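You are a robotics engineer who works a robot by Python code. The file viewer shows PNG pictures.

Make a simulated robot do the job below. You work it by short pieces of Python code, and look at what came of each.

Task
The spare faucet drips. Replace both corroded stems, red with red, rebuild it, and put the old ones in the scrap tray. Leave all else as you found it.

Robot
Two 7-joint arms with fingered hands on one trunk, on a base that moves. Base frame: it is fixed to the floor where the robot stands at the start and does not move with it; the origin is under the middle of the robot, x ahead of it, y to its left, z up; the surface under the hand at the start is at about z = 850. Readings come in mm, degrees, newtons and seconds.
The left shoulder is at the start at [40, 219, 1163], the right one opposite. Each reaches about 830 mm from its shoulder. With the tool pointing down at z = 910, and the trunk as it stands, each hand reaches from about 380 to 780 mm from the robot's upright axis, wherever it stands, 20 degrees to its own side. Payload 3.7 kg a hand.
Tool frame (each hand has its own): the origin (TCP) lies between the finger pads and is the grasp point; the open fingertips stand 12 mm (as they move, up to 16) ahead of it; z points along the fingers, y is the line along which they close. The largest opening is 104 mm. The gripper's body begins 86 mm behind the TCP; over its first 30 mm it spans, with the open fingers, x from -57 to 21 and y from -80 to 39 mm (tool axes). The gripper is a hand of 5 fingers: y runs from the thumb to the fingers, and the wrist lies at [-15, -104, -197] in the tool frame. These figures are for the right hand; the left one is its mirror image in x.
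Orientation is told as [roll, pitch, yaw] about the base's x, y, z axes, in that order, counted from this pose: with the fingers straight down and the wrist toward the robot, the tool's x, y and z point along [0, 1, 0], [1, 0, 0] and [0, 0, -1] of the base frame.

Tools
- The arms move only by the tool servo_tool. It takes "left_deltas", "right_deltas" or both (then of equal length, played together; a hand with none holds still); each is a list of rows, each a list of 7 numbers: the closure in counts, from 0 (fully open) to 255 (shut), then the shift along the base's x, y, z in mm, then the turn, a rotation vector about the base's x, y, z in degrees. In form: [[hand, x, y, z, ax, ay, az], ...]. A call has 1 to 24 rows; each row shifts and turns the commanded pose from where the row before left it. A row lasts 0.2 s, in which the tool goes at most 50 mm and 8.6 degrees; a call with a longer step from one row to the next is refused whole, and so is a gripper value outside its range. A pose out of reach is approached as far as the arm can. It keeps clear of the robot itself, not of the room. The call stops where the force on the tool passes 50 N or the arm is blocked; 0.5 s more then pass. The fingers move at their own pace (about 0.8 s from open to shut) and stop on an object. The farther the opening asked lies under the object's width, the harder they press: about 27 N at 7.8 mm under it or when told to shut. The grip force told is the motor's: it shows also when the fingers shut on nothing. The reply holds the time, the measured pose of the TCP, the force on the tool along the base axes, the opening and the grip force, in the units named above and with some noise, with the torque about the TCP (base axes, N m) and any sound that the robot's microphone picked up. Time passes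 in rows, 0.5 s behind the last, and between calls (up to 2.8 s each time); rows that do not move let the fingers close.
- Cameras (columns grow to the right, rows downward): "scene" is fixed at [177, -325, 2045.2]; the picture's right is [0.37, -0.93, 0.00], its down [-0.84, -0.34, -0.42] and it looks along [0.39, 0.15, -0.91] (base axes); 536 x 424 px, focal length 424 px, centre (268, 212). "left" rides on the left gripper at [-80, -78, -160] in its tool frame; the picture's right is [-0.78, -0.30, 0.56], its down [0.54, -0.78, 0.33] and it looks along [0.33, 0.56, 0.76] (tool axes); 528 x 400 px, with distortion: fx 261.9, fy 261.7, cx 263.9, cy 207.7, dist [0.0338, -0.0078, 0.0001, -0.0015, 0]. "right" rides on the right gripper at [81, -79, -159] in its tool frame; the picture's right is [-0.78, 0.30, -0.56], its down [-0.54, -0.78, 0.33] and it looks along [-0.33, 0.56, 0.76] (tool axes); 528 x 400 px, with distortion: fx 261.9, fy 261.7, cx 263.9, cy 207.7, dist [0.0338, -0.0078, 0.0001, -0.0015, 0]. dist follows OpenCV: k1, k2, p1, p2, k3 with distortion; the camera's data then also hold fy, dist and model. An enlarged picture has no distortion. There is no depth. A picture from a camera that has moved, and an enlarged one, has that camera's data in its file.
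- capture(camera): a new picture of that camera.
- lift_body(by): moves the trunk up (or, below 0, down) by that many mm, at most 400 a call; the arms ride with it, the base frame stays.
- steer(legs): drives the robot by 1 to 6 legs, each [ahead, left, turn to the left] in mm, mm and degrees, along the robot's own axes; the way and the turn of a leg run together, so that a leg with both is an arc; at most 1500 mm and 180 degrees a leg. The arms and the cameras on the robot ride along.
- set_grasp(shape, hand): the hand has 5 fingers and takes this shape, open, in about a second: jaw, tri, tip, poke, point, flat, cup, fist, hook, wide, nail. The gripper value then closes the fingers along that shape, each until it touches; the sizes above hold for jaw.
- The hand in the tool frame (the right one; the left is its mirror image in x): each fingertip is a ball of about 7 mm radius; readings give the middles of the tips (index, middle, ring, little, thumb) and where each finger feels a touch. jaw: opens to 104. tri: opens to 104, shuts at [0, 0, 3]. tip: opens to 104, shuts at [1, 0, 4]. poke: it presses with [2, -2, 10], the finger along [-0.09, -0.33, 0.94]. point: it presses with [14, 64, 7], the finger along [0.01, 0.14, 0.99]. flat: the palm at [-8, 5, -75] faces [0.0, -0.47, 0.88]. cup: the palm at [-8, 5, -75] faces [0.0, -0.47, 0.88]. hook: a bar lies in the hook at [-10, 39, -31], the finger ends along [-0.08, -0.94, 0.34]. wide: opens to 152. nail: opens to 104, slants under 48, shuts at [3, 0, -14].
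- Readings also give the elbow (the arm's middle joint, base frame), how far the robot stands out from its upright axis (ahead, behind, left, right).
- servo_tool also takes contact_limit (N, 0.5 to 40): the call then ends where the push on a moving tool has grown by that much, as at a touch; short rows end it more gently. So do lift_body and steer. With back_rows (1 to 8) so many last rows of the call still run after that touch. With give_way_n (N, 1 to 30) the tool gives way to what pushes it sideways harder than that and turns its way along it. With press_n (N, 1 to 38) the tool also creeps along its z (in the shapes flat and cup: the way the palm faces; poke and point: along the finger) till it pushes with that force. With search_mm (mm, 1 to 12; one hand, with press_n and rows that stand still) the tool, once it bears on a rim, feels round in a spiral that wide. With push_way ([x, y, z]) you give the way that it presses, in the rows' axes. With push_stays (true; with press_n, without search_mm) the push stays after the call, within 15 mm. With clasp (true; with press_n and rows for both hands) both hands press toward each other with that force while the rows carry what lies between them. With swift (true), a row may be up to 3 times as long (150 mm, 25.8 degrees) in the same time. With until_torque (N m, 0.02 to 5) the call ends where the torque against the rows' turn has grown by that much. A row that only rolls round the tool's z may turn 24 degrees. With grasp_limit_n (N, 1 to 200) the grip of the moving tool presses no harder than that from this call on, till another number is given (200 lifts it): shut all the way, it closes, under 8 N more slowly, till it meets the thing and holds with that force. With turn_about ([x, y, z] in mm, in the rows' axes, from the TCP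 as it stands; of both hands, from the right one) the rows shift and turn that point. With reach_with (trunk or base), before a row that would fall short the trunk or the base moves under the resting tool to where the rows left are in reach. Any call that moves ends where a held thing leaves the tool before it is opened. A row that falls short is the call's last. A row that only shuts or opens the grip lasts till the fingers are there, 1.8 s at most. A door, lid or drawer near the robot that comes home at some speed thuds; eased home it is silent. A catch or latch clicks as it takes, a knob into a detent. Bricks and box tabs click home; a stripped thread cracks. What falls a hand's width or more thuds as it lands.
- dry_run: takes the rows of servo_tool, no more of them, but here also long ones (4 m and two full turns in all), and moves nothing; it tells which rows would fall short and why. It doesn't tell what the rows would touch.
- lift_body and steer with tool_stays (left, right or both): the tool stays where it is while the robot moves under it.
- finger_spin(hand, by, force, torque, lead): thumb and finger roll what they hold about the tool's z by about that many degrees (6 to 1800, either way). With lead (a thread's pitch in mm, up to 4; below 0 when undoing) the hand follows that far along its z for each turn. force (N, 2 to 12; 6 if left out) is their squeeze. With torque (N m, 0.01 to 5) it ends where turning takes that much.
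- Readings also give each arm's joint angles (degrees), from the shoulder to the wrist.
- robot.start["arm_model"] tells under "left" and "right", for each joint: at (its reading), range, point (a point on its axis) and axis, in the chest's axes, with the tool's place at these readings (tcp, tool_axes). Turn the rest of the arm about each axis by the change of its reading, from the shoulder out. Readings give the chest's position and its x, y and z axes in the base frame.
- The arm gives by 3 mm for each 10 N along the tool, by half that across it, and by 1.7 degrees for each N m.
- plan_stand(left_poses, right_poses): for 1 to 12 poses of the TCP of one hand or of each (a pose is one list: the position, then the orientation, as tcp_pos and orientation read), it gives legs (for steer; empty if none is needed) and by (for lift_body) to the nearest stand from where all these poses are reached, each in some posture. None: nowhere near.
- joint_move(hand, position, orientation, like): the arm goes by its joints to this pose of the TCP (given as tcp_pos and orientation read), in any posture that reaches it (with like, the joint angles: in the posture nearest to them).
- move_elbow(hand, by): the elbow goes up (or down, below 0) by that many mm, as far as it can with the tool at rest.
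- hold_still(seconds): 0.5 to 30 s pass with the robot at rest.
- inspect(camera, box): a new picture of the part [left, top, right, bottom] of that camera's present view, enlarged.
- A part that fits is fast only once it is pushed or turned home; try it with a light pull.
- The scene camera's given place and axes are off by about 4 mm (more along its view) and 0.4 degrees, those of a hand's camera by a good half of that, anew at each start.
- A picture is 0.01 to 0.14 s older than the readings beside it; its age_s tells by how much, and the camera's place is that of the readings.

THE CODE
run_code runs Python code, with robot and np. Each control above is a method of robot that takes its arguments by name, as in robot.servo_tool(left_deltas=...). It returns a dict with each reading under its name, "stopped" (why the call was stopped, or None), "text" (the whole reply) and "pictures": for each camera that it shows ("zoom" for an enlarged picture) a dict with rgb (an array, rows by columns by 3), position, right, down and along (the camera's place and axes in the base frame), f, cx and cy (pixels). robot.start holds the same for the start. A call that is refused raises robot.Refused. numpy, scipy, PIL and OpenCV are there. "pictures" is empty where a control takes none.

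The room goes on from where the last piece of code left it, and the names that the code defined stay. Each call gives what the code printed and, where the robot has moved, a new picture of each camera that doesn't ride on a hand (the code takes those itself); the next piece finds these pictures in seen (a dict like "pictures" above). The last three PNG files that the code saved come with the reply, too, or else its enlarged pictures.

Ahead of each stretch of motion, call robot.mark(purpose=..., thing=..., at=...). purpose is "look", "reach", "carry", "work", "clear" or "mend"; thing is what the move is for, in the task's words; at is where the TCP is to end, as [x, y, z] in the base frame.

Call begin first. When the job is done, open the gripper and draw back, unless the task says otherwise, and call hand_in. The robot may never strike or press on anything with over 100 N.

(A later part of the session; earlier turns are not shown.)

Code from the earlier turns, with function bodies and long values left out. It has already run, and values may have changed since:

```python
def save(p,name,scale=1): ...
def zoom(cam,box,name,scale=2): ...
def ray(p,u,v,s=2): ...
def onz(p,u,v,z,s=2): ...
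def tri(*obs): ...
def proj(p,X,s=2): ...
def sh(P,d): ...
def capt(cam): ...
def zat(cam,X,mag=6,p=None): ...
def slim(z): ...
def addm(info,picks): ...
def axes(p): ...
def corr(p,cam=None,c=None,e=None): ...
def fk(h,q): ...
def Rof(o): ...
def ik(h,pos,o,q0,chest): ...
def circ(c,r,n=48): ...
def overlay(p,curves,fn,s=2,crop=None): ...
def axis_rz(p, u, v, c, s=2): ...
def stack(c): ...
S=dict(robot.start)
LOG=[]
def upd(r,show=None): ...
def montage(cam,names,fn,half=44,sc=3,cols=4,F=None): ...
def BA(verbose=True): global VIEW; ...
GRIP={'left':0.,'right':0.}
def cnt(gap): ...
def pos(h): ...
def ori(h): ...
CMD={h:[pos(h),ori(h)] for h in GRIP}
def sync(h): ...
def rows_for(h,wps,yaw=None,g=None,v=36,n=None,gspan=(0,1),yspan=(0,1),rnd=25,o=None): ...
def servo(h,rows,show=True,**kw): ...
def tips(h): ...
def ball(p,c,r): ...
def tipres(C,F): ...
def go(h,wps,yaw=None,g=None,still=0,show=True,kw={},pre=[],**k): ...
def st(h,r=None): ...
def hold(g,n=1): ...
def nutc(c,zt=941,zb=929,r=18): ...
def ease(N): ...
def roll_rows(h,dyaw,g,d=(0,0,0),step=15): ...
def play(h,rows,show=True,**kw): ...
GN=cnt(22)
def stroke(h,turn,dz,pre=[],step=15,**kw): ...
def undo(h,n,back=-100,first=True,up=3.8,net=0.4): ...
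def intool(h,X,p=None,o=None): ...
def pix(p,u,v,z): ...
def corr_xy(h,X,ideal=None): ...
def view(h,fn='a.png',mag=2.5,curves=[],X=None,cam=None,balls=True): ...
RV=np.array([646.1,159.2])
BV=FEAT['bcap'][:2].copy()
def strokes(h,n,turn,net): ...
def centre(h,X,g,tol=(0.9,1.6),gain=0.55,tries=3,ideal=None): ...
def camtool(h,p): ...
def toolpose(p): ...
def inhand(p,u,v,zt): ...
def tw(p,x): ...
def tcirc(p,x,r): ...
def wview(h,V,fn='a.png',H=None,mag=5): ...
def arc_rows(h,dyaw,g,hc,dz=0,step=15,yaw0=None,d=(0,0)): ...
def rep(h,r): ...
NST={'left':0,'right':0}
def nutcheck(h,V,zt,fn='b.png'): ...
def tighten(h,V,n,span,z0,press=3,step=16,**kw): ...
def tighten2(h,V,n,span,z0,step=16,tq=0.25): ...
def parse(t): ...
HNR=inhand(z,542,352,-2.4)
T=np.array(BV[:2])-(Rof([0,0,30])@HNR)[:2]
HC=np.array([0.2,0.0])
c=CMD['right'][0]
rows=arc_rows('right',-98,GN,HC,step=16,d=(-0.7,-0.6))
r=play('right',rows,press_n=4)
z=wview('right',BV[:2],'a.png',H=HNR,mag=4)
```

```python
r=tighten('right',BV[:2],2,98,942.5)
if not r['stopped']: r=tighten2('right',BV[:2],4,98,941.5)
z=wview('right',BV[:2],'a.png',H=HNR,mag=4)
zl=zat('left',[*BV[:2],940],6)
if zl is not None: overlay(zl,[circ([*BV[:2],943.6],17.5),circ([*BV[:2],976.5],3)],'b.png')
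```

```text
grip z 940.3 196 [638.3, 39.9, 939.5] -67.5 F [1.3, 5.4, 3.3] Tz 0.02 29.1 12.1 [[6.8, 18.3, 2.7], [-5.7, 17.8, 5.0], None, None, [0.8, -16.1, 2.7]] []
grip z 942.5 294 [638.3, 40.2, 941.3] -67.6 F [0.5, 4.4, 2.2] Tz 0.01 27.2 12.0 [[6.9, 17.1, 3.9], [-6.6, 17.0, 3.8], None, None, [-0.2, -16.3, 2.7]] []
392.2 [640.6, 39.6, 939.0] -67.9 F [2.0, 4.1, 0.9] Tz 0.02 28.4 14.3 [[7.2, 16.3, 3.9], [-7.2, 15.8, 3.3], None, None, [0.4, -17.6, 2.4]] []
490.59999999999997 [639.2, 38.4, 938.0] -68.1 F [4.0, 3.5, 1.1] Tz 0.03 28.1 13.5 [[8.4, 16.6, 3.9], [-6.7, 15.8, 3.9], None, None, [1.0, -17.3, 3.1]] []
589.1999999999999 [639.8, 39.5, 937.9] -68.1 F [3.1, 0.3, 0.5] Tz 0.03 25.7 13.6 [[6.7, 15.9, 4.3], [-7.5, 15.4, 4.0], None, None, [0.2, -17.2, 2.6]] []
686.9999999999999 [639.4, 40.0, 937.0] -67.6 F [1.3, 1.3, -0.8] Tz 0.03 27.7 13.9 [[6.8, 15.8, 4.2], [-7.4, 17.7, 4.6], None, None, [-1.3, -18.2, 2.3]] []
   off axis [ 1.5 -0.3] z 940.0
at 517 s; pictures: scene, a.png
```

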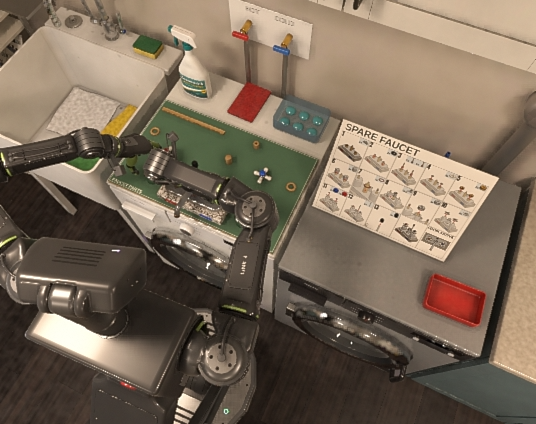

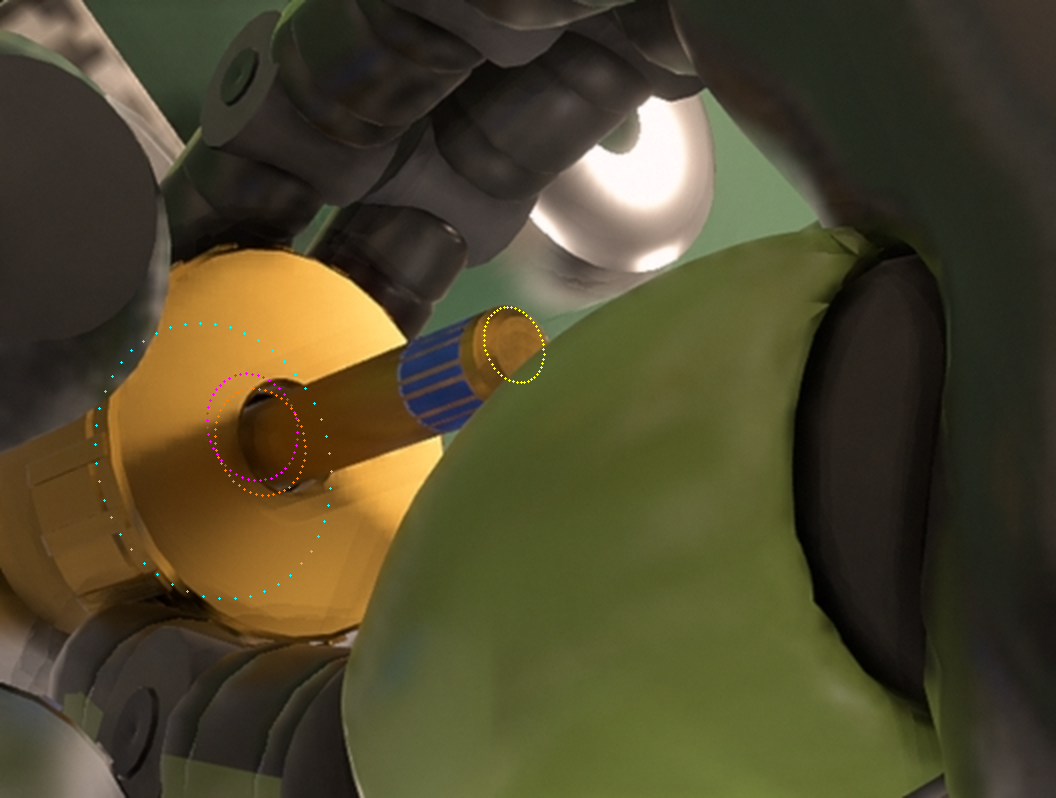

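```python
r=tighten2('right',BV[:2],6,98,941.5)
z=wview('right',BV[:2],'a.png',H=HNR,mag=4)
overlay(z,[circ([*BV[:2],976.5],3),circ([*BV[:2],941.3],4.9),circ([*BV[:2],941.3],17.5)],'a.png')
```

```text
785.3 [641.1, 38.3, 936.9] -67.9 F [1.4, -1.2, 1.3] Tz 0.0 27.1 9.9 [[8.6, 14.6, 3.6], [-6.2, 15.7, 3.4], None, None, [-1.2, -17.6, 2.6]] []
883.3 [638.1, 39.1, 936.4] -67.8 F [-4.8, -3.0, 1.5] Tz 0.04 27.7 14.2 [[7.7, 16.9, 4.2], [-8.4, 15.2, 3.8], None, None, [0.8, -17.2, 3.4]] []
981.3 [639.1, 39.2, 935.6] -67.6 F [-2.6, 0.5, 0.4] Tz 0.07 27.6 14.3 [[5.8, 16.7, 3.6], [-7.3, 16.4, 4.4], None, None, [-0.1, -18.1, 2.6]] []
1079.1 [640.5, 38.7, 937.4] -67.7 F [-2.2, 1.1, -0.2] Tz 0.02 27.5 14.0 [[5.7, 15.9, 3.4], [-6.4, 15.8, 4.3], None, None, [0.0, -17.9, 2.2]] []
STOP stopped in row 10 (right hand): the torque grew by the amount asked; the commanded pose is now the measured one
1149.1 [639.1, 38.1, 935.0] -39.7 F [-2.6, 0.9, 0.5] Tz 0.28 27.2 14.4 [[7.0, 16.3, 3.7], [-5.7, 15.8, 4.0], None, None, [-0.7, -17.1, 3.0]] ['stopped in row 10 (right hand): the torque grew by the amount asked; the commanded pose is now the measured one']
   off axis [ 2.3 -0.4] z 937.5
at 550 s; pictures: scene, a.png
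```

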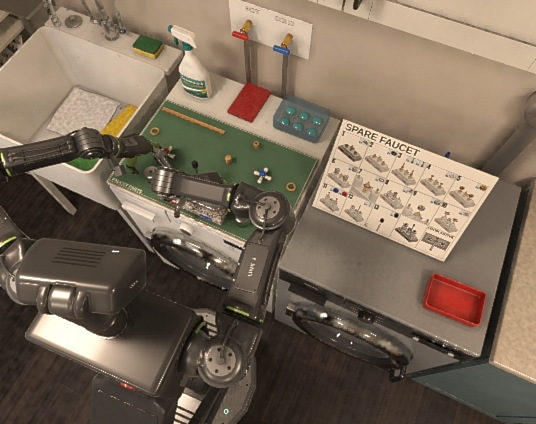

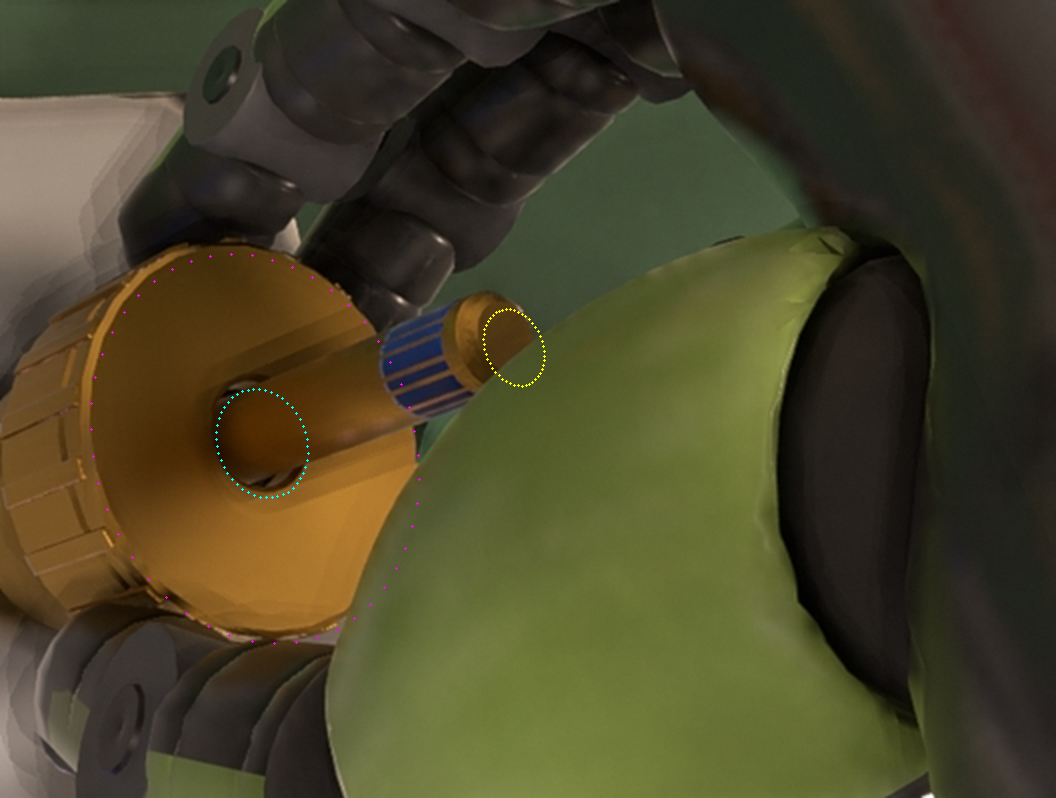

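```python
robot.mark(purpose='clear',thing='blue nut',at=[625.3,-64.1,942])
c=CMD['right'][0].copy()
r=play('right',hold(cnt(44)),show=False)
r=go('right',[[c[0]+0.5,c[1]+1,1004],[625.6,-63.8,1004],[625.6,-63.8,942]],yaw=8,g=cnt(58),gspan=(0.3,0.8),yspan=(0.2,0.95),rnd=24)
view('right','a.png',2.0,curves=[circ([625.8,-64.1,900],5),circ([625.8,-64.1,862],22.5)],X=[625.8,-64.1,905])
CR=np.array([655.7,261.5,900.])
robot.mark(purpose='reach',thing='red cover',at=[655,261.8,889.5])
r=go('left',[[655.0,261.8,889.5]],v=18,kw=dict(contact_limit=6))
z=view('left','b.png',2.5,curves=[circ(CR,5),circ([*CR[:2],862],22.5)])
print(intool('left',CR))
```

```text
right t 554.2 pos [625.9, -63.5, 942.2] ori [-0.1, 0.0, 7.5] F [-0.6, 0.1, 0.2]  T [-0.01, -0.06, -0.02] gap 56.9 grip 0.0
   err [0.3 0.3 0.2] [-0.1  0.  -0.5]
left t 556.8 pos [656.1, 261.2, 890.7] ori [-0.4, -0.2, -28.0] F [0.6, 0.1, -0.4]  T [0.03, -0.04, -0.01] gap 56.1 grip 0.0
   err [ 1.1 -0.6  1.2] [-0.4 -0.2  0. ]
[ 0.  -0.5 -9.3]
at 557 s; pictures: scene, a.png, b.png
```

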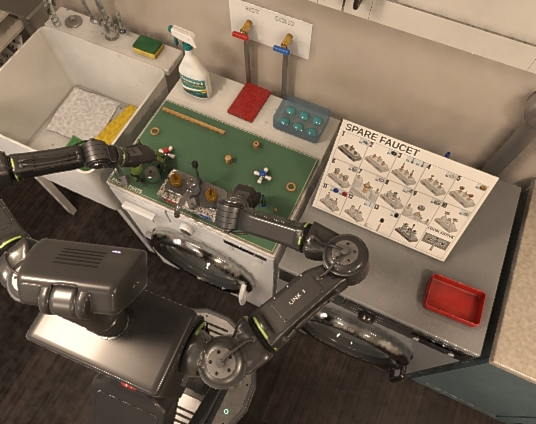

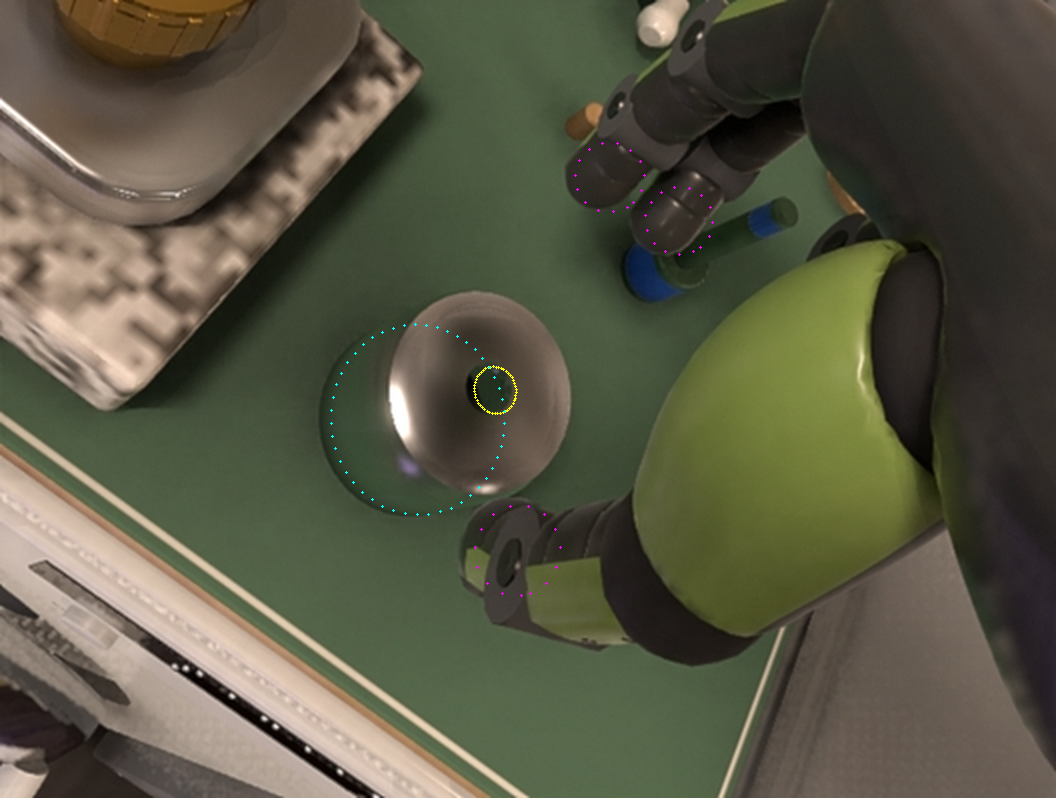

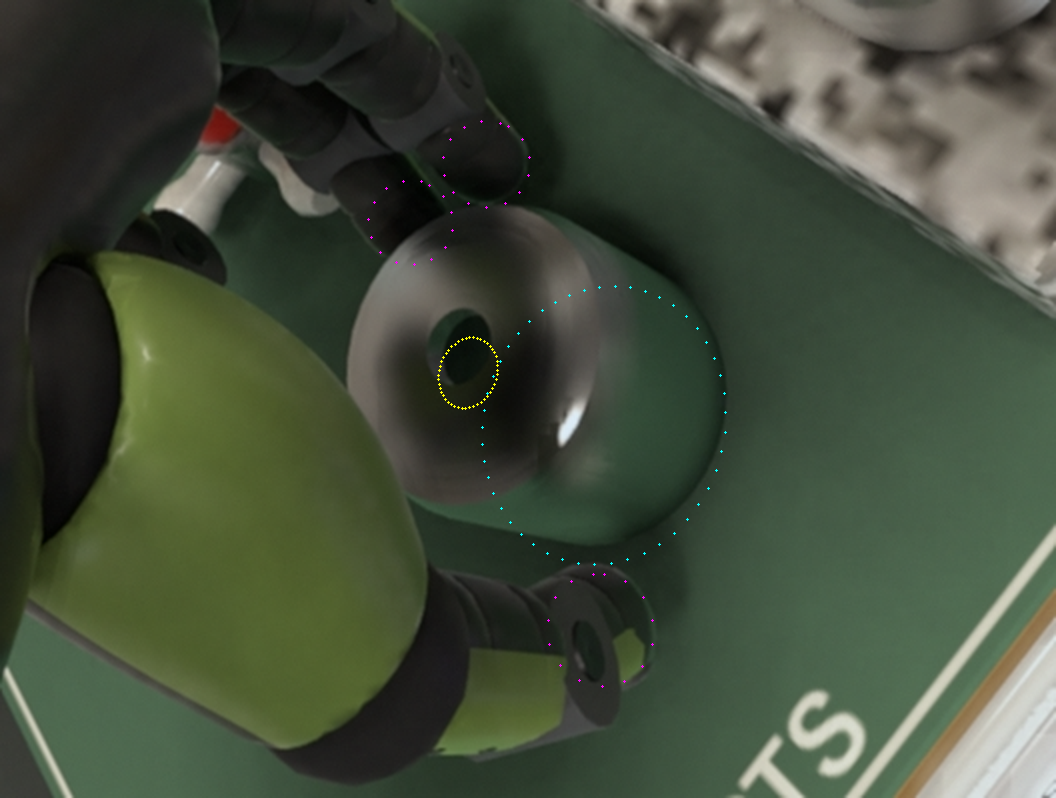

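```python
print(pix(z,461,347,900.3))
GC=cnt(30)
r=play('left',[[cnt(50),0.6,-1.4,-0.5,0,0,0]]+hold(GC),grasp_limit_n=10)
z=view('left','b.png',3)
HCV=np.array([0,1.0,-9.8])
overlay(z,[tcirc(z,HCV,5),tcirc(z,HCV+[0,0,38],22.5)],'b.png')
print(S['left_fingertips'])
```

```text
[659.  259.3 900.3]
left t 558.0 pos [657.7, 259.4, 889.3] ori [-0.3, -0.1, -28.2] F [1.1, 0.7, 0.3]  T [0.01, 0.0, 0.04] gap 40.1 grip 9.9
   | left_touch: [[-6.9, 22.6, 4.0], [8.1, 23.6, 4.3], -, -, [1.1, -20.8, 2.7]]
[[-8.4, 26.7, 3.4], [9.3, 28.4, 4.4], [25.4, -7.3, -61.5], [36.6, -7.5, -67.3], [-0.3, -25.3, 3.4]]
at 558 s; pictures: scene, b.png
```

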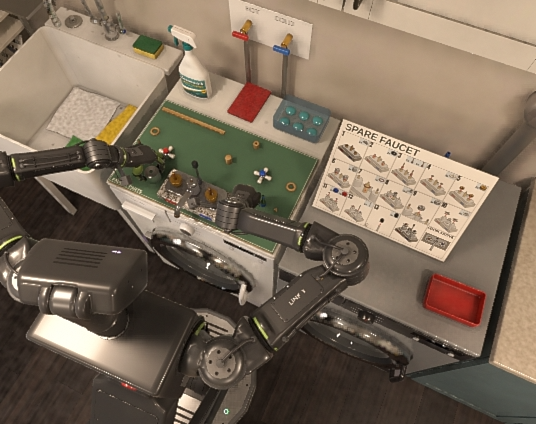

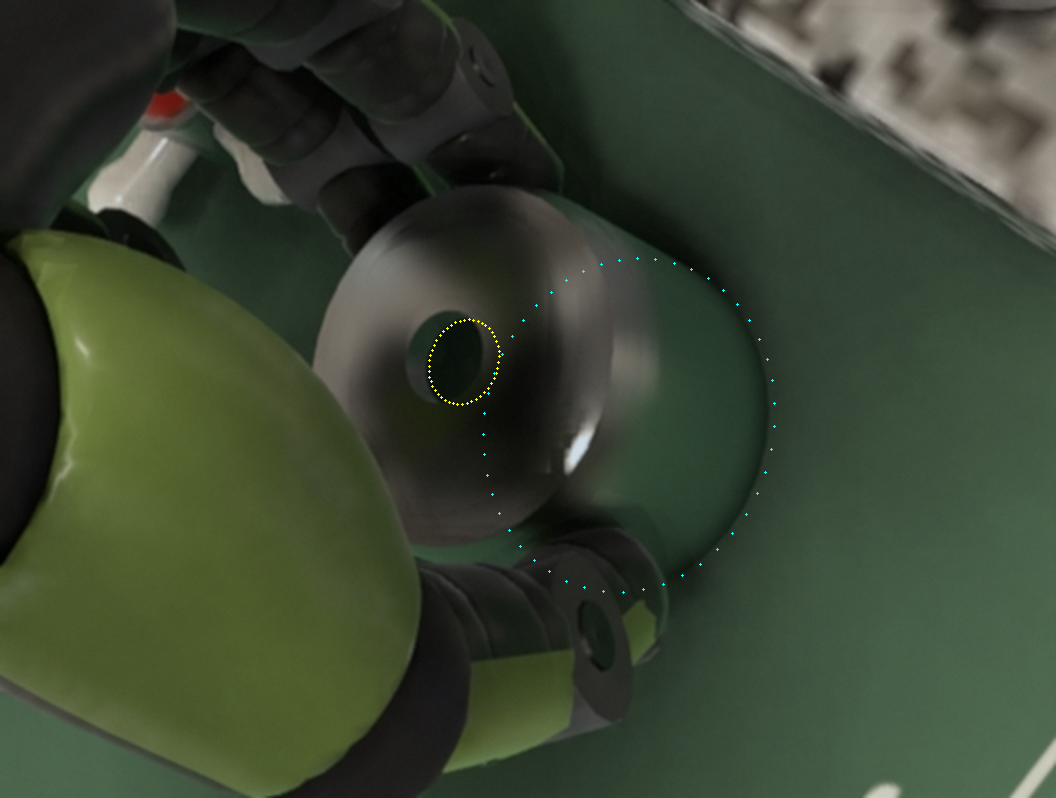

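```python
HCV=inhand(z,446,357,-11); print(HCV)
T=np.array(RV[:2])-(Rof([0,0,-5])@HCV)[:2]
robot.mark(purpose='carry',thing='red cover',at=[*T,937.5])
c=CMD['left'][0].copy()
r=go('left',[[c[0],c[1],1017],[*T,1017],[*T,976]],yaw=-5,yspan=(0.1,0.8),rnd=24)
z=zat('left',[*RV[:2],970],3); w=tw(z,HCV); print('off',w[:2]-RV[:2],w[2])
overlay(z,[circ([*RV[:2],976.5],3),circ([*RV[:2],941.3],17.5),tcirc(z,HCV,5.2),circ([*RV[:2],w[2]],5.2),tcirc(z,HCV+[0,0,38.3],22.3)],'a.png')
zs=zat('scene',[*RV[:2],950],8); overlay(zs,[circ([*RV[:2],941.3],17.5),circ([*RV[:2],w[2]-38.3],22.3)],'b.png')
```

```text
[  1.4   2.1 -11. ]
left t 560.4 pos [643.9, 155.0, 976.4] ori [-0.3, 0.0, -5.3] F [-0.2, -0.1, -0.7]  T [0.05, 0.0, -0.04] gap 40.1 grip 9.6
   | left_touch: [[-6.1, 22.6, 3.8], [9.0, 23.3, 4.2], -, -, [0.4, -21.3, 2.8]]
   err [ 0.  -3.   0.4] [-0.3  0.  -0.3]
off [ 0.3 -2.6] 986.6850777803019
at 560 s; pictures: scene, a.png, b.png
```

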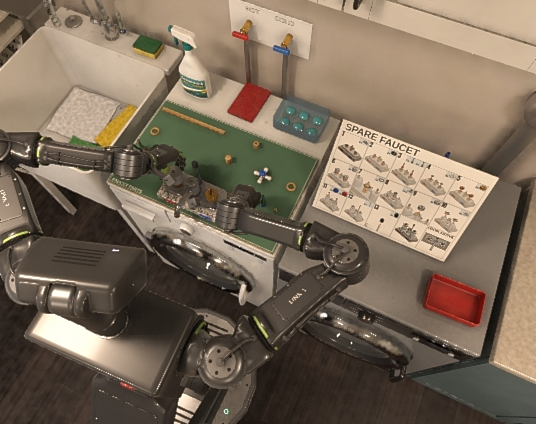

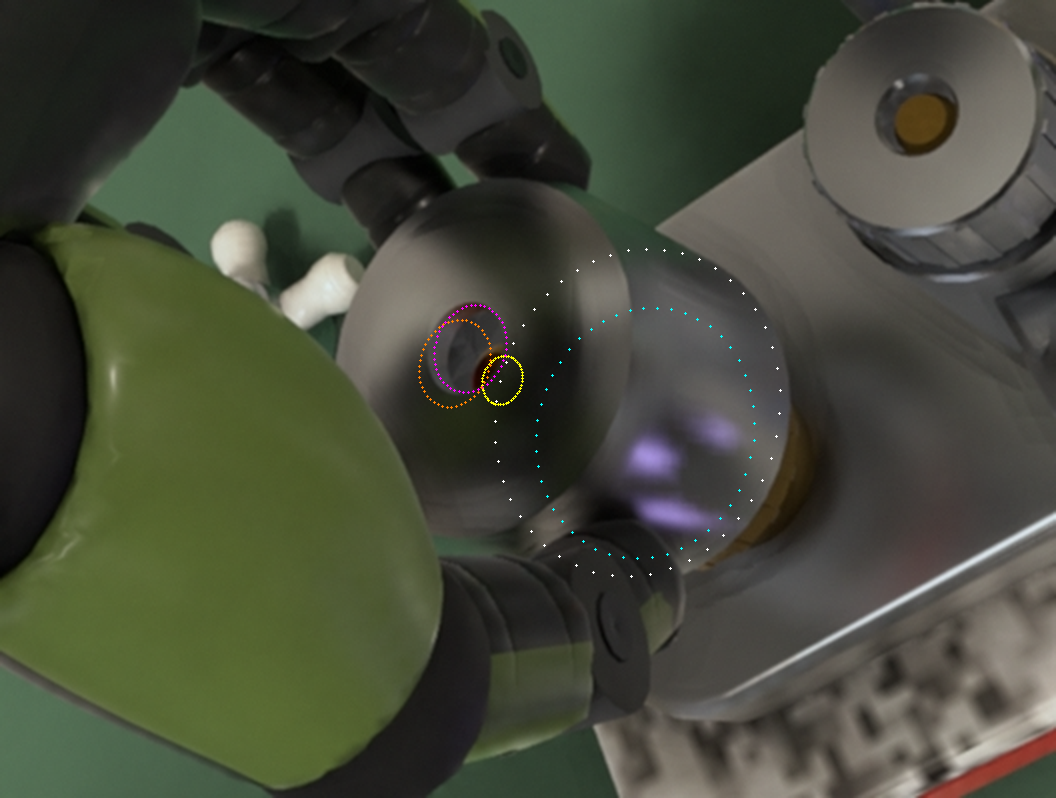

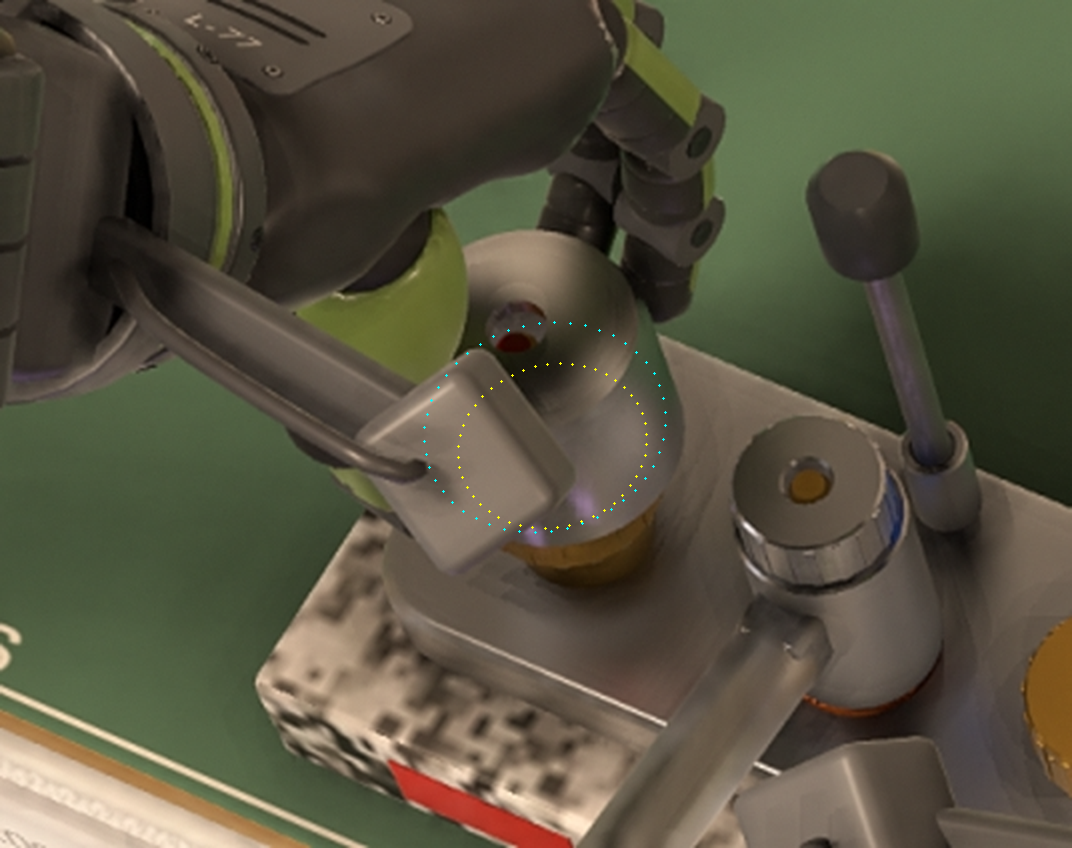

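```python
r=play('left',[[GC,-0.2,1.6,-1.5,0,0,0]],show=False,contact_limit=3); 
z=zat('left',[*RV[:2],970],3); w=tw(z,HCV); print('off',w[:2]-RV[:2],w[2],pos('left'))
c=CMD['left'][0].copy()
if np.abs(w[:2]-RV[:2]).max()<1.6:
    r=go('left',[[c[0],c[1],934]],v=5,kw=dict(contact_limit=3))
z=zat('left',[*RV[:2],950],3); w=tw(z,HCV); print('off',w[:2]-RV[:2],w[2])
overlay(z,[circ([*RV[:2],976.5],3),tcirc(z,HCV,5.2),circ([*RV[:2],947.5],5.2),circ([*RV[:2],910],22.3)],'a.png')
zs=zat('scene',[*RV[:2],940],8); overlay(zs,[circ([*RV[:2],947.5],5),circ([*RV[:2],910],22.3)],'b.png')
```

```text
off [ 0.2 -0.5] 985.1421656703989 [644.8 156.9 974.5]
left t 563.5 pos [644.6, 159.1, 937.1] ori [-0.3, 0.0, -5.3] F [-0.1, 0.4, 0.3]  T [-0.01, 0.0, 0.01] gap 39.2 grip 10.3
   | left_touch: [[-6.3, 21.0, 4.0], [8.1, 22.9, 2.4], -, -, [0.6, -21.3, 3.2]]
   | stopped in row 10 (left hand): the force on the tool changed by as much as was asked; the commanded pose now lies on the row's line, as far along as the tool got
off [0.9 1.6] 948.1030758721603
at 564 s; pictures: scene, a.png, b.png
```

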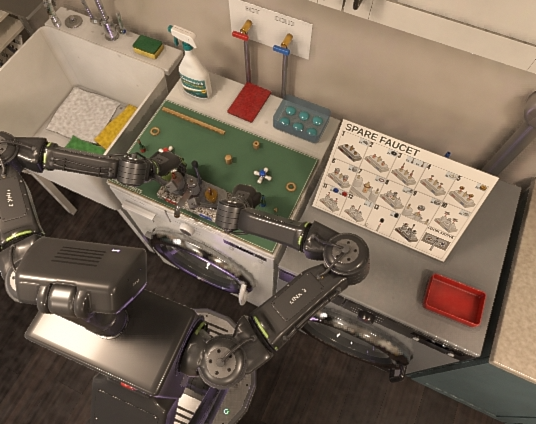

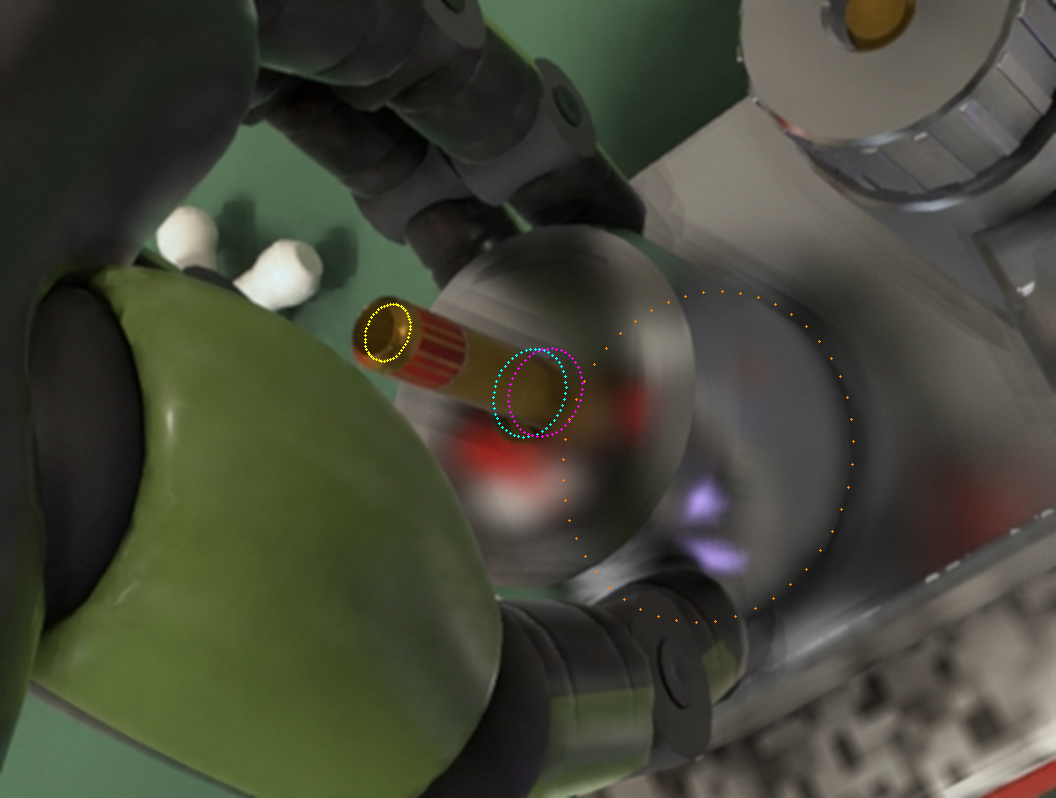

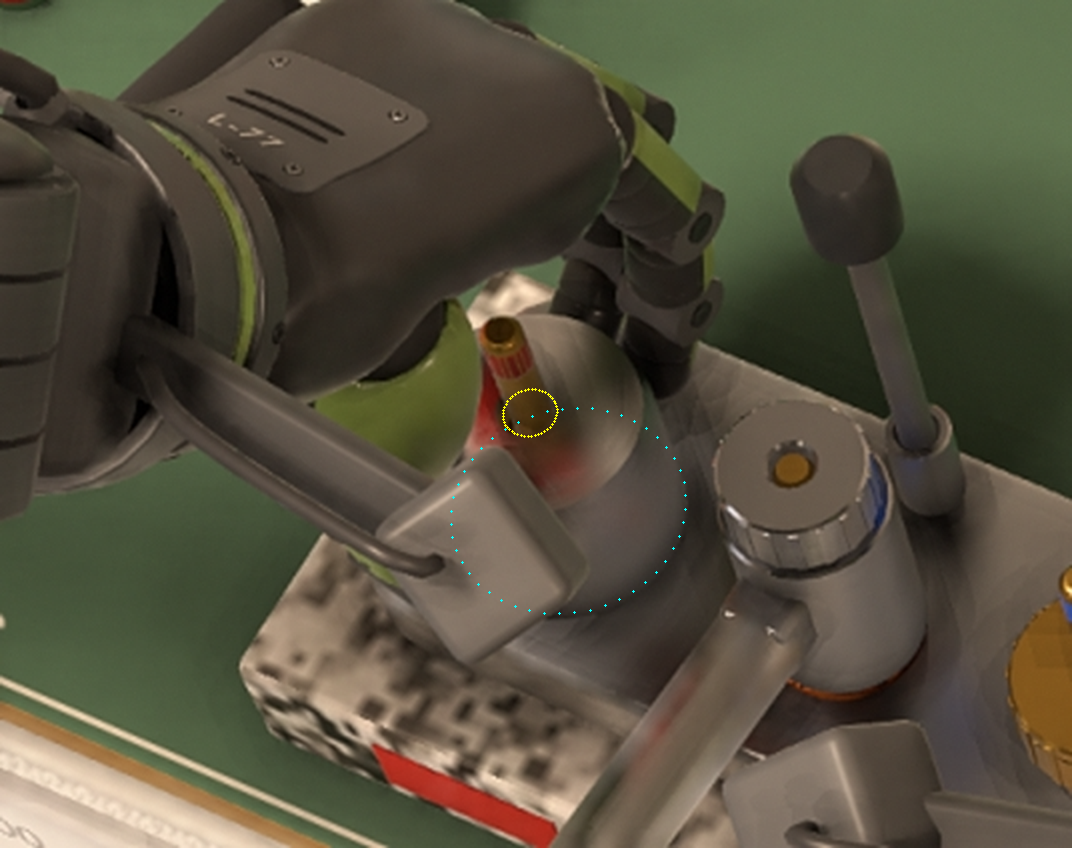

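```python
def showlog(i0,i1,h):
    for i in range(i0,i1):
        t=LOG[i]; d=parse(t)
        extra=[l for l in t.split('\n') if not l.startswith(('clock','left','right','trunk','robot x','stands','chest'))]
        print(i,d.get('clock'),d.get(h+'_tcp_pos'),d.get(h+'_orientation'),'F',d.get(h+'_force'),d.get(h+'_finger_gap'),d.get(h+'_grasp_force'),d.get(h+'_shape'),d.get(h+'_touch'),[e[:110] for e in extra])
showlog(0,22,'left'); print(); showlog(76,94,'right')
```

```text
0 0.9 [389.7, 279.8, 1169.8] [-0.1, 0.0, 0.1] F [0.6, -0.1, 0.2] 103.4 0.0 tip None []
1 1.8 [389.7, 279.8, 1169.7] [-0.1, 0.0, 0.1] F [-0.3, -0.3, -0.1] 103.9 0.0 tip None []
2 4.1 [569.5, 282.1, 1171.3] [0.0, 0.2, 0.4] F [-0.5, 0.0, -0.1] 103.9 0.1 tip None []
3 9.5 [646.0, 158.8, 1089.8] [-0.1, 0.2, 41.4] F [-0.5, 0.4, -0.6] 103.9 0.2 tip None []
4 11.0 [646.3, 162.0, 1010.3] [-0.1, 0.2, 41.4] F [0.4, 0.3, 0.1] 46.6 8.1 tip None []
5 12.3 [648.2, 163.1, 978.3] [0.2, -0.5, 41.3] F [-0.6, 0.3, 0.3] 37.3 0.2 tip None []
6 14.0 [648.0, 161.2, 979.2] [0.2, -0.5, 41.3] F [-1.8, -2.6, 0.0] 23.5 7.4 tip [[0.0, 8.7, 3.5], -, -, -, [0.5, -12.8, 2.5]] []
7 14.9 [648.5, 160.0, 978.3] [0.2, -0.5, 41.3] F [0.1, -3.2, 1.0] 18.4 25.1 tip [[-2.2, 10.9, 3.0], -, -, -, [1.7, -12.2, 3.0]] []
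8 16.2 [648.3, 160.9, 987.5] [0.2, -0.5, 41.3] F [0.1, -2.7, -2.2] 17.9 24.8 tip [[0.3, 10.5, 2.7], -, -, -, [1.1, -11.3, 1.9]] []
9 17.6 [649.0, 160.7, 1010.1] [0.2, -0.5, 41.5] F [0.0, 0.4, -0.5] 18.7 11.0 tip [[-0.5, 11.4, 3.5], -, -, -, [0.3, -11.5, 1.6]] []
10 19.7 [749.4, 257.2, 889.8] [0.2, -0.5, 41.3] F [0.8, 0.7, -1.3] 18.4 11.1 tip [[-1.2, 10.7, 2.0], -, -, -, [1.1, -11.2, 3.2]] []
11 21.4 [750.1, 257.7, 881.5] [0.2, -0.5, 41.5] F [0.1, 0.1, 0.2] 19.5 14.5 tip [[-0.9, 9.7, 3.0], -, -, -, [0.1, -12.1, 2.7]] ['stopped in row 6 (left hand): the force on the tool changed by as much as was asked; the commanded pose now li']
12 22.7 [749.0, 257.9, 880.5] [0.3, -0.5, 41.4] F [-0.1, 0.7, 0.6] 37.8 0.1 tip None []
13 25.0 [648.3, 160.2, 995.0] [0.2, -0.5, 41.5] F [-1.0, 0.2, 0.7] 65.7 0.0 tip None []
14 26.3 [646.8, 160.7, 938.8] [0.1, -0.5, 41.4] F [0.4, -0.1, 0.6] 54.1 0.1 tip None []
15 27.8 [646.0, 161.4, 939.0] [0.1, -0.5, 41.4] F [-2.1, -0.3, -1.0] 39.5 10.4 tip [[-0.3, 21.4, 3.5], [2.0, -1.1, -37.7], -, -, [-0.2, -22.9, 3.0]] []
16 28.9 [645.7, 161.0, 948.5] [0.1, -0.5, 41.4] F [-2.3, -1.3, -1.1] 39.0 10.5 tip [[0.1, 21.3, 3.9], -, -, -, [0.5, -22.9, 3.1]] []
17 30.4 [644.4, 162.9, 1017.6] [0.3, -0.6, 41.6] F [-0.4, 0.1, -0.4] 39.0 10.1 tip [[-0.2, 22.0, 3.6], -, -, -, [0.4, -23.1, 2.4]] []
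18 32.2 [652.5, 261.7, 899.1] [0.3, -0.6, 41.4] F [1.1, 0.6, -0.9] 39.0 9.9 tip [[0.3, 22.5, 4.5], -, -, -, [0.6, -22.6, 2.7]] []
19 34.0 [655.5, 261.1, 889.9] [0.2, -0.6, 41.4] F [-0.2, 0.4, 0.5] 39.0 9.9 tip [[0.1, 22.1, 4.0], -, -, -, [0.0, -23.3, 2.5]] ['stopped in row 7 (left hand): the force on the tool changed by as much as was asked; the commanded pose now li']
20 35.3 [655.4, 261.0, 889.8] [0.2, -0.6, 41.4] F [-1.5, -0.8, 0.1] 59.2 0.1 tip None []
21 37.4 [645.4, 162.6, 956.1] [0.2, -0.5, 41.5] F [-0.6, 0.2, 0.6] 47.2 0.0 tip None []

76 194.7 [747.0, -144.6, 1180.2] [-0.1, 0.2, 0.3] F [0.8, -0.3, 0.8] 104.1 0.0 tip None []
77 197.8 [637.9, 42.4, 1063.1] [-0.2, -0.1, -48.4] F [-0.1, 0.6, -0.8] 40.0 0.0 tip None []
78 199.1 [639.3, 39.2, 1005.9] [-0.2, -0.1, -48.4] F [-0.4, -0.6, -0.2] 38.5 0.1 tip None []
79 200.2 [638.6, 39.1, 979.0] [-0.2, -0.1, -48.4] F [-0.5, 0.6, 0.1] 38.5 0.0 tip None []
80 201.7 [640.5, 38.6, 978.5] [-0.2, -0.1, -48.4] F [0.1, -0.1, 0.6] 15.4 9.9 tip [[1.4, 10.6, 4.0], -, -, -, [-0.7, -10.9, 3.3]] []
81 203.7 [639.1, 39.4, 1005.3] [-0.2, -0.1, -48.4] F [-0.2, -0.3, 0.0] 17.1 8.4 tip [[-0.2, 11.4, 4.6], -, -, -, [-0.4, -11.2, 3.4]] []
82 206.0 [794.0, -61.3, 887.8] [-0.2, -0.1, -48.4] F [0.4, -1.1, -0.4] 15.6 7.8 tip [[0.3, 9.8, 3.7], -, -, -, [1.6, -12.1, 3.2]] []
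83 207.9 [790.9, -62.0, 879.2] [-0.2, -0.1, -48.4] F [0.7, -0.1, 0.4] 16.4 10.4 tip [[0.3, 10.2, 3.8], -, -, -, [-1.2, -11.5, 2.4]] ['stopped in row 7 (right hand): the force on the tool changed by as much as was asked; the commanded pose now l']
84 209.4 [790.8, -62.3, 879.1] [-0.2, -0.1, -48.4] F [-0.9, 0.7, 0.3] 38.8 0.0 tip None []
85 211.9 [637.6, 38.9, 990.3] [-0.1, -0.1, -48.4] F [1.1, 0.6, -0.2] 61.8 0.0 tip None []
86 213.1 [638.1, 39.1, 942.3] [-0.2, -0.1, -48.4] F [0.3, -0.3, -0.3] 53.8 0.1 tip [-, [-2.1, 2.1, -30.3], -, -, -] []
87 214.8 [639.2, 38.9, 941.4] [-0.1, -0.1, -48.4] F [-0.6, -1.1, -0.7] 40.3 9.9 tip [[0.3, 21.6, 4.1], [-2.4, 0.5, -35.6], -, -, [-0.9, -23.0, 3.1]] []
88 216.0 [641.1, 38.6, 952.5] [-0.2, -0.1, -48.4] F [-0.8, -1.8, -1.3] 39.9 9.6 tip [[-0.2, 21.3, 4.1], -, -, -, [-0.5, -23.5, 2.6]] []
89 217.5 [641.2, 39.0, 1019.4] [-0.2, -0.1, -48.4] F [0.0, 0.1, -0.6] 40.2 10.4 tip [[0.0, 22.4, 3.1], -, -, -, [-0.3, -22.7, 2.5]] []
90 219.5 [626.7, -64.9, 900.1] [-0.2, -0.1, -48.4] F [0.1, 0.3, -0.2] 40.2 9.6 tip [[0.5, 22.4, 4.7], -, -, -, [-1.3, -22.7, 1.9]] []
91 221.2 [625.8, -64.1, 893.3] [-0.2, -0.1, -48.4] F [0.9, 0.3, -0.6] 40.4 9.8 tip [[-0.1, 21.2, 3.8], -, -, -, [-0.5, -23.3, 1.7]] ['stopped in row 6 (right hand): the force on the tool changed by as much as was asked; the commanded pose now l']
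92 222.7 [625.5, -63.9, 893.3] [-0.2, -0.1, -48.4] F [-0.8, -0.2, -0.7] 56.6 0.1 tip None []
93 224.8 [640.3, 40.2, 959.7] [0.2, 0.0, -68.1] F [-0.9, -0.6, 0.0] 45.9 0.1 tip None []
at 564 s; pictures: none, as the robot has not moved
```

```python
robot.mark(purpose='work',thing='red cover',at=[644.6,159.1,936])
r=play('left',hold(GC,4),press_n=7)
CMD['left'][0][2]=pos('left')[2]
zs=zat('scene',[*RV[:2],940],8); overlay(zs,[circ([*RV[:2],947.5],5),circ([*RV[:2],910],22.3)],'b.png')
print(CMD['left'])
```

```text
left t 564.5 pos [644.7, 159.3, 937.0] ori [-0.3, -0.3, -5.3] F [-1.3, 0.9, 8.4] ('mean', [-0.65, 0.35, 4.68]) T [0.0, 0.05, 0.02] gap 39.3 grip 9.8
   | left_touch: [[-6.3, 22.0, 4.2], [8.0, 22.6, 2.1], -, -, [1.4, -22.1, 2.3]]
[array([643.7, 159.6, 937. ]), array([ 0.,  0., -5.])]
at 565 s; pictures: scene, b.png
```

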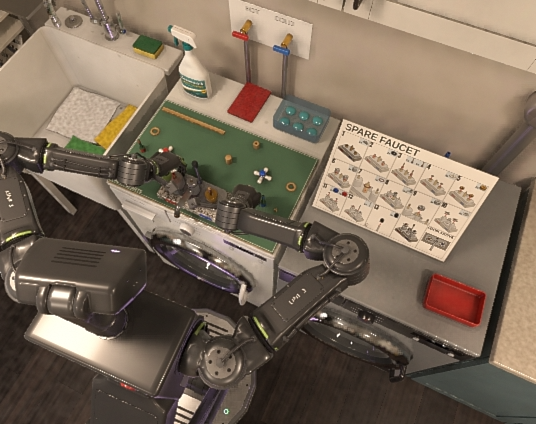

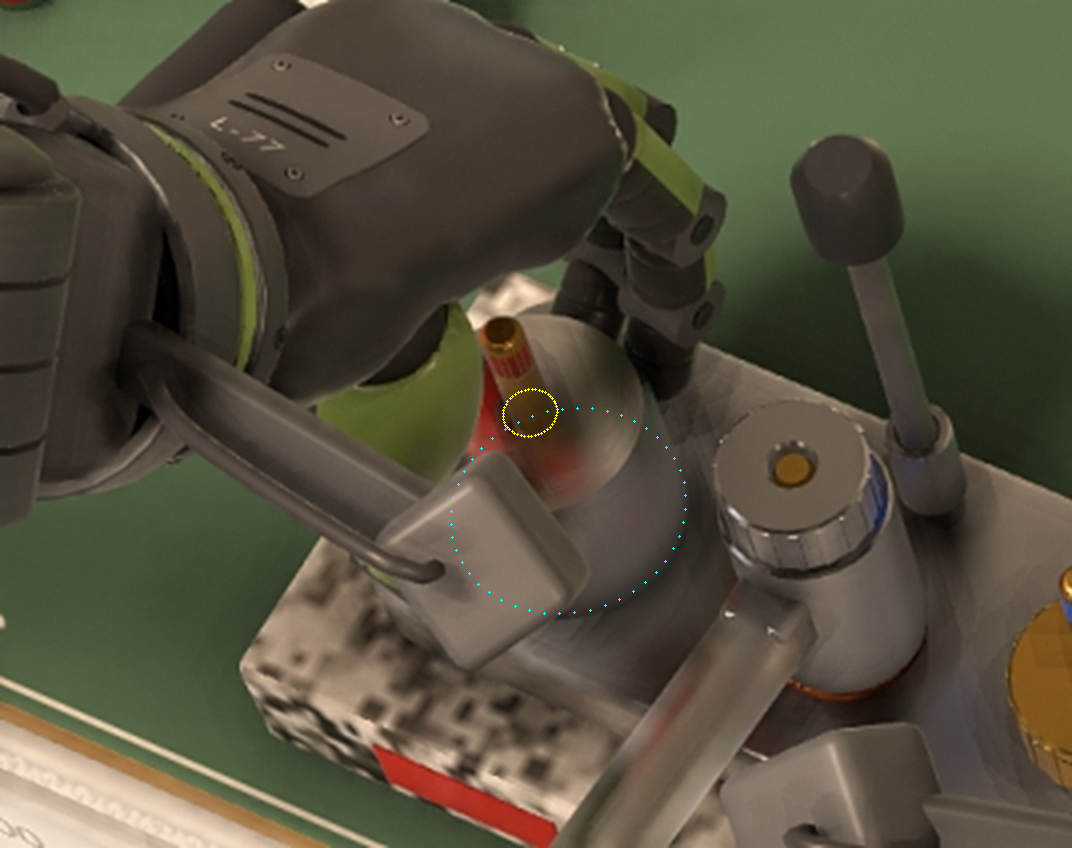

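```python
robot.mark(purpose='clear',thing='red cover',at=[749.5,258,945])
c=CMD['left'][0].copy()
r=play('left',[[cnt(55),0,0,1.0,0,0,0]],show=False)
r=go('left',[[c[0]+0.5,c[1],1006],[749.5,258,1006],[749.5,258,945]],yaw=41.5,yspan=(0.25,0.95),rnd=24)
robot.mark(purpose='reach',thing='red handle',at=[749.5,258,881])
upd(robot.set_grasp(shape='tip',hand='left')); GRIP['left']=0.
zl=view('left','a.png',3.0,curves=[circ([749.8,257.8,898],5),circ([749.8,257.8,862],9)],X=[749.8,257.8,885])
zr=view('right','b.png',3.0,curves=[circ([625.8,-64.1,900.3],5),circ([625.8,-64.1,862],22.5)],X=[625.8,-64.1,890])
zs=zat('scene',[*RV[:2],930],8); overlay(zs,[circ([*RV[:2],947.5],5),circ([*RV[:2],910],22.3)],'c.png')
```

```text
left t 568.1 pos [749.2, 258.1, 940.2] ori [-0.4, -0.4, 41.5] F [0.2, 0.1, 0.0]  T [-0.02, 0.03, -0.03] gap 55.7 grip 0.1
   err [-0.3  0.1 -4.8] [-0.4 -0.4  0. ]
at 570 s; pictures: scene, a.png, b.png, c.png
```

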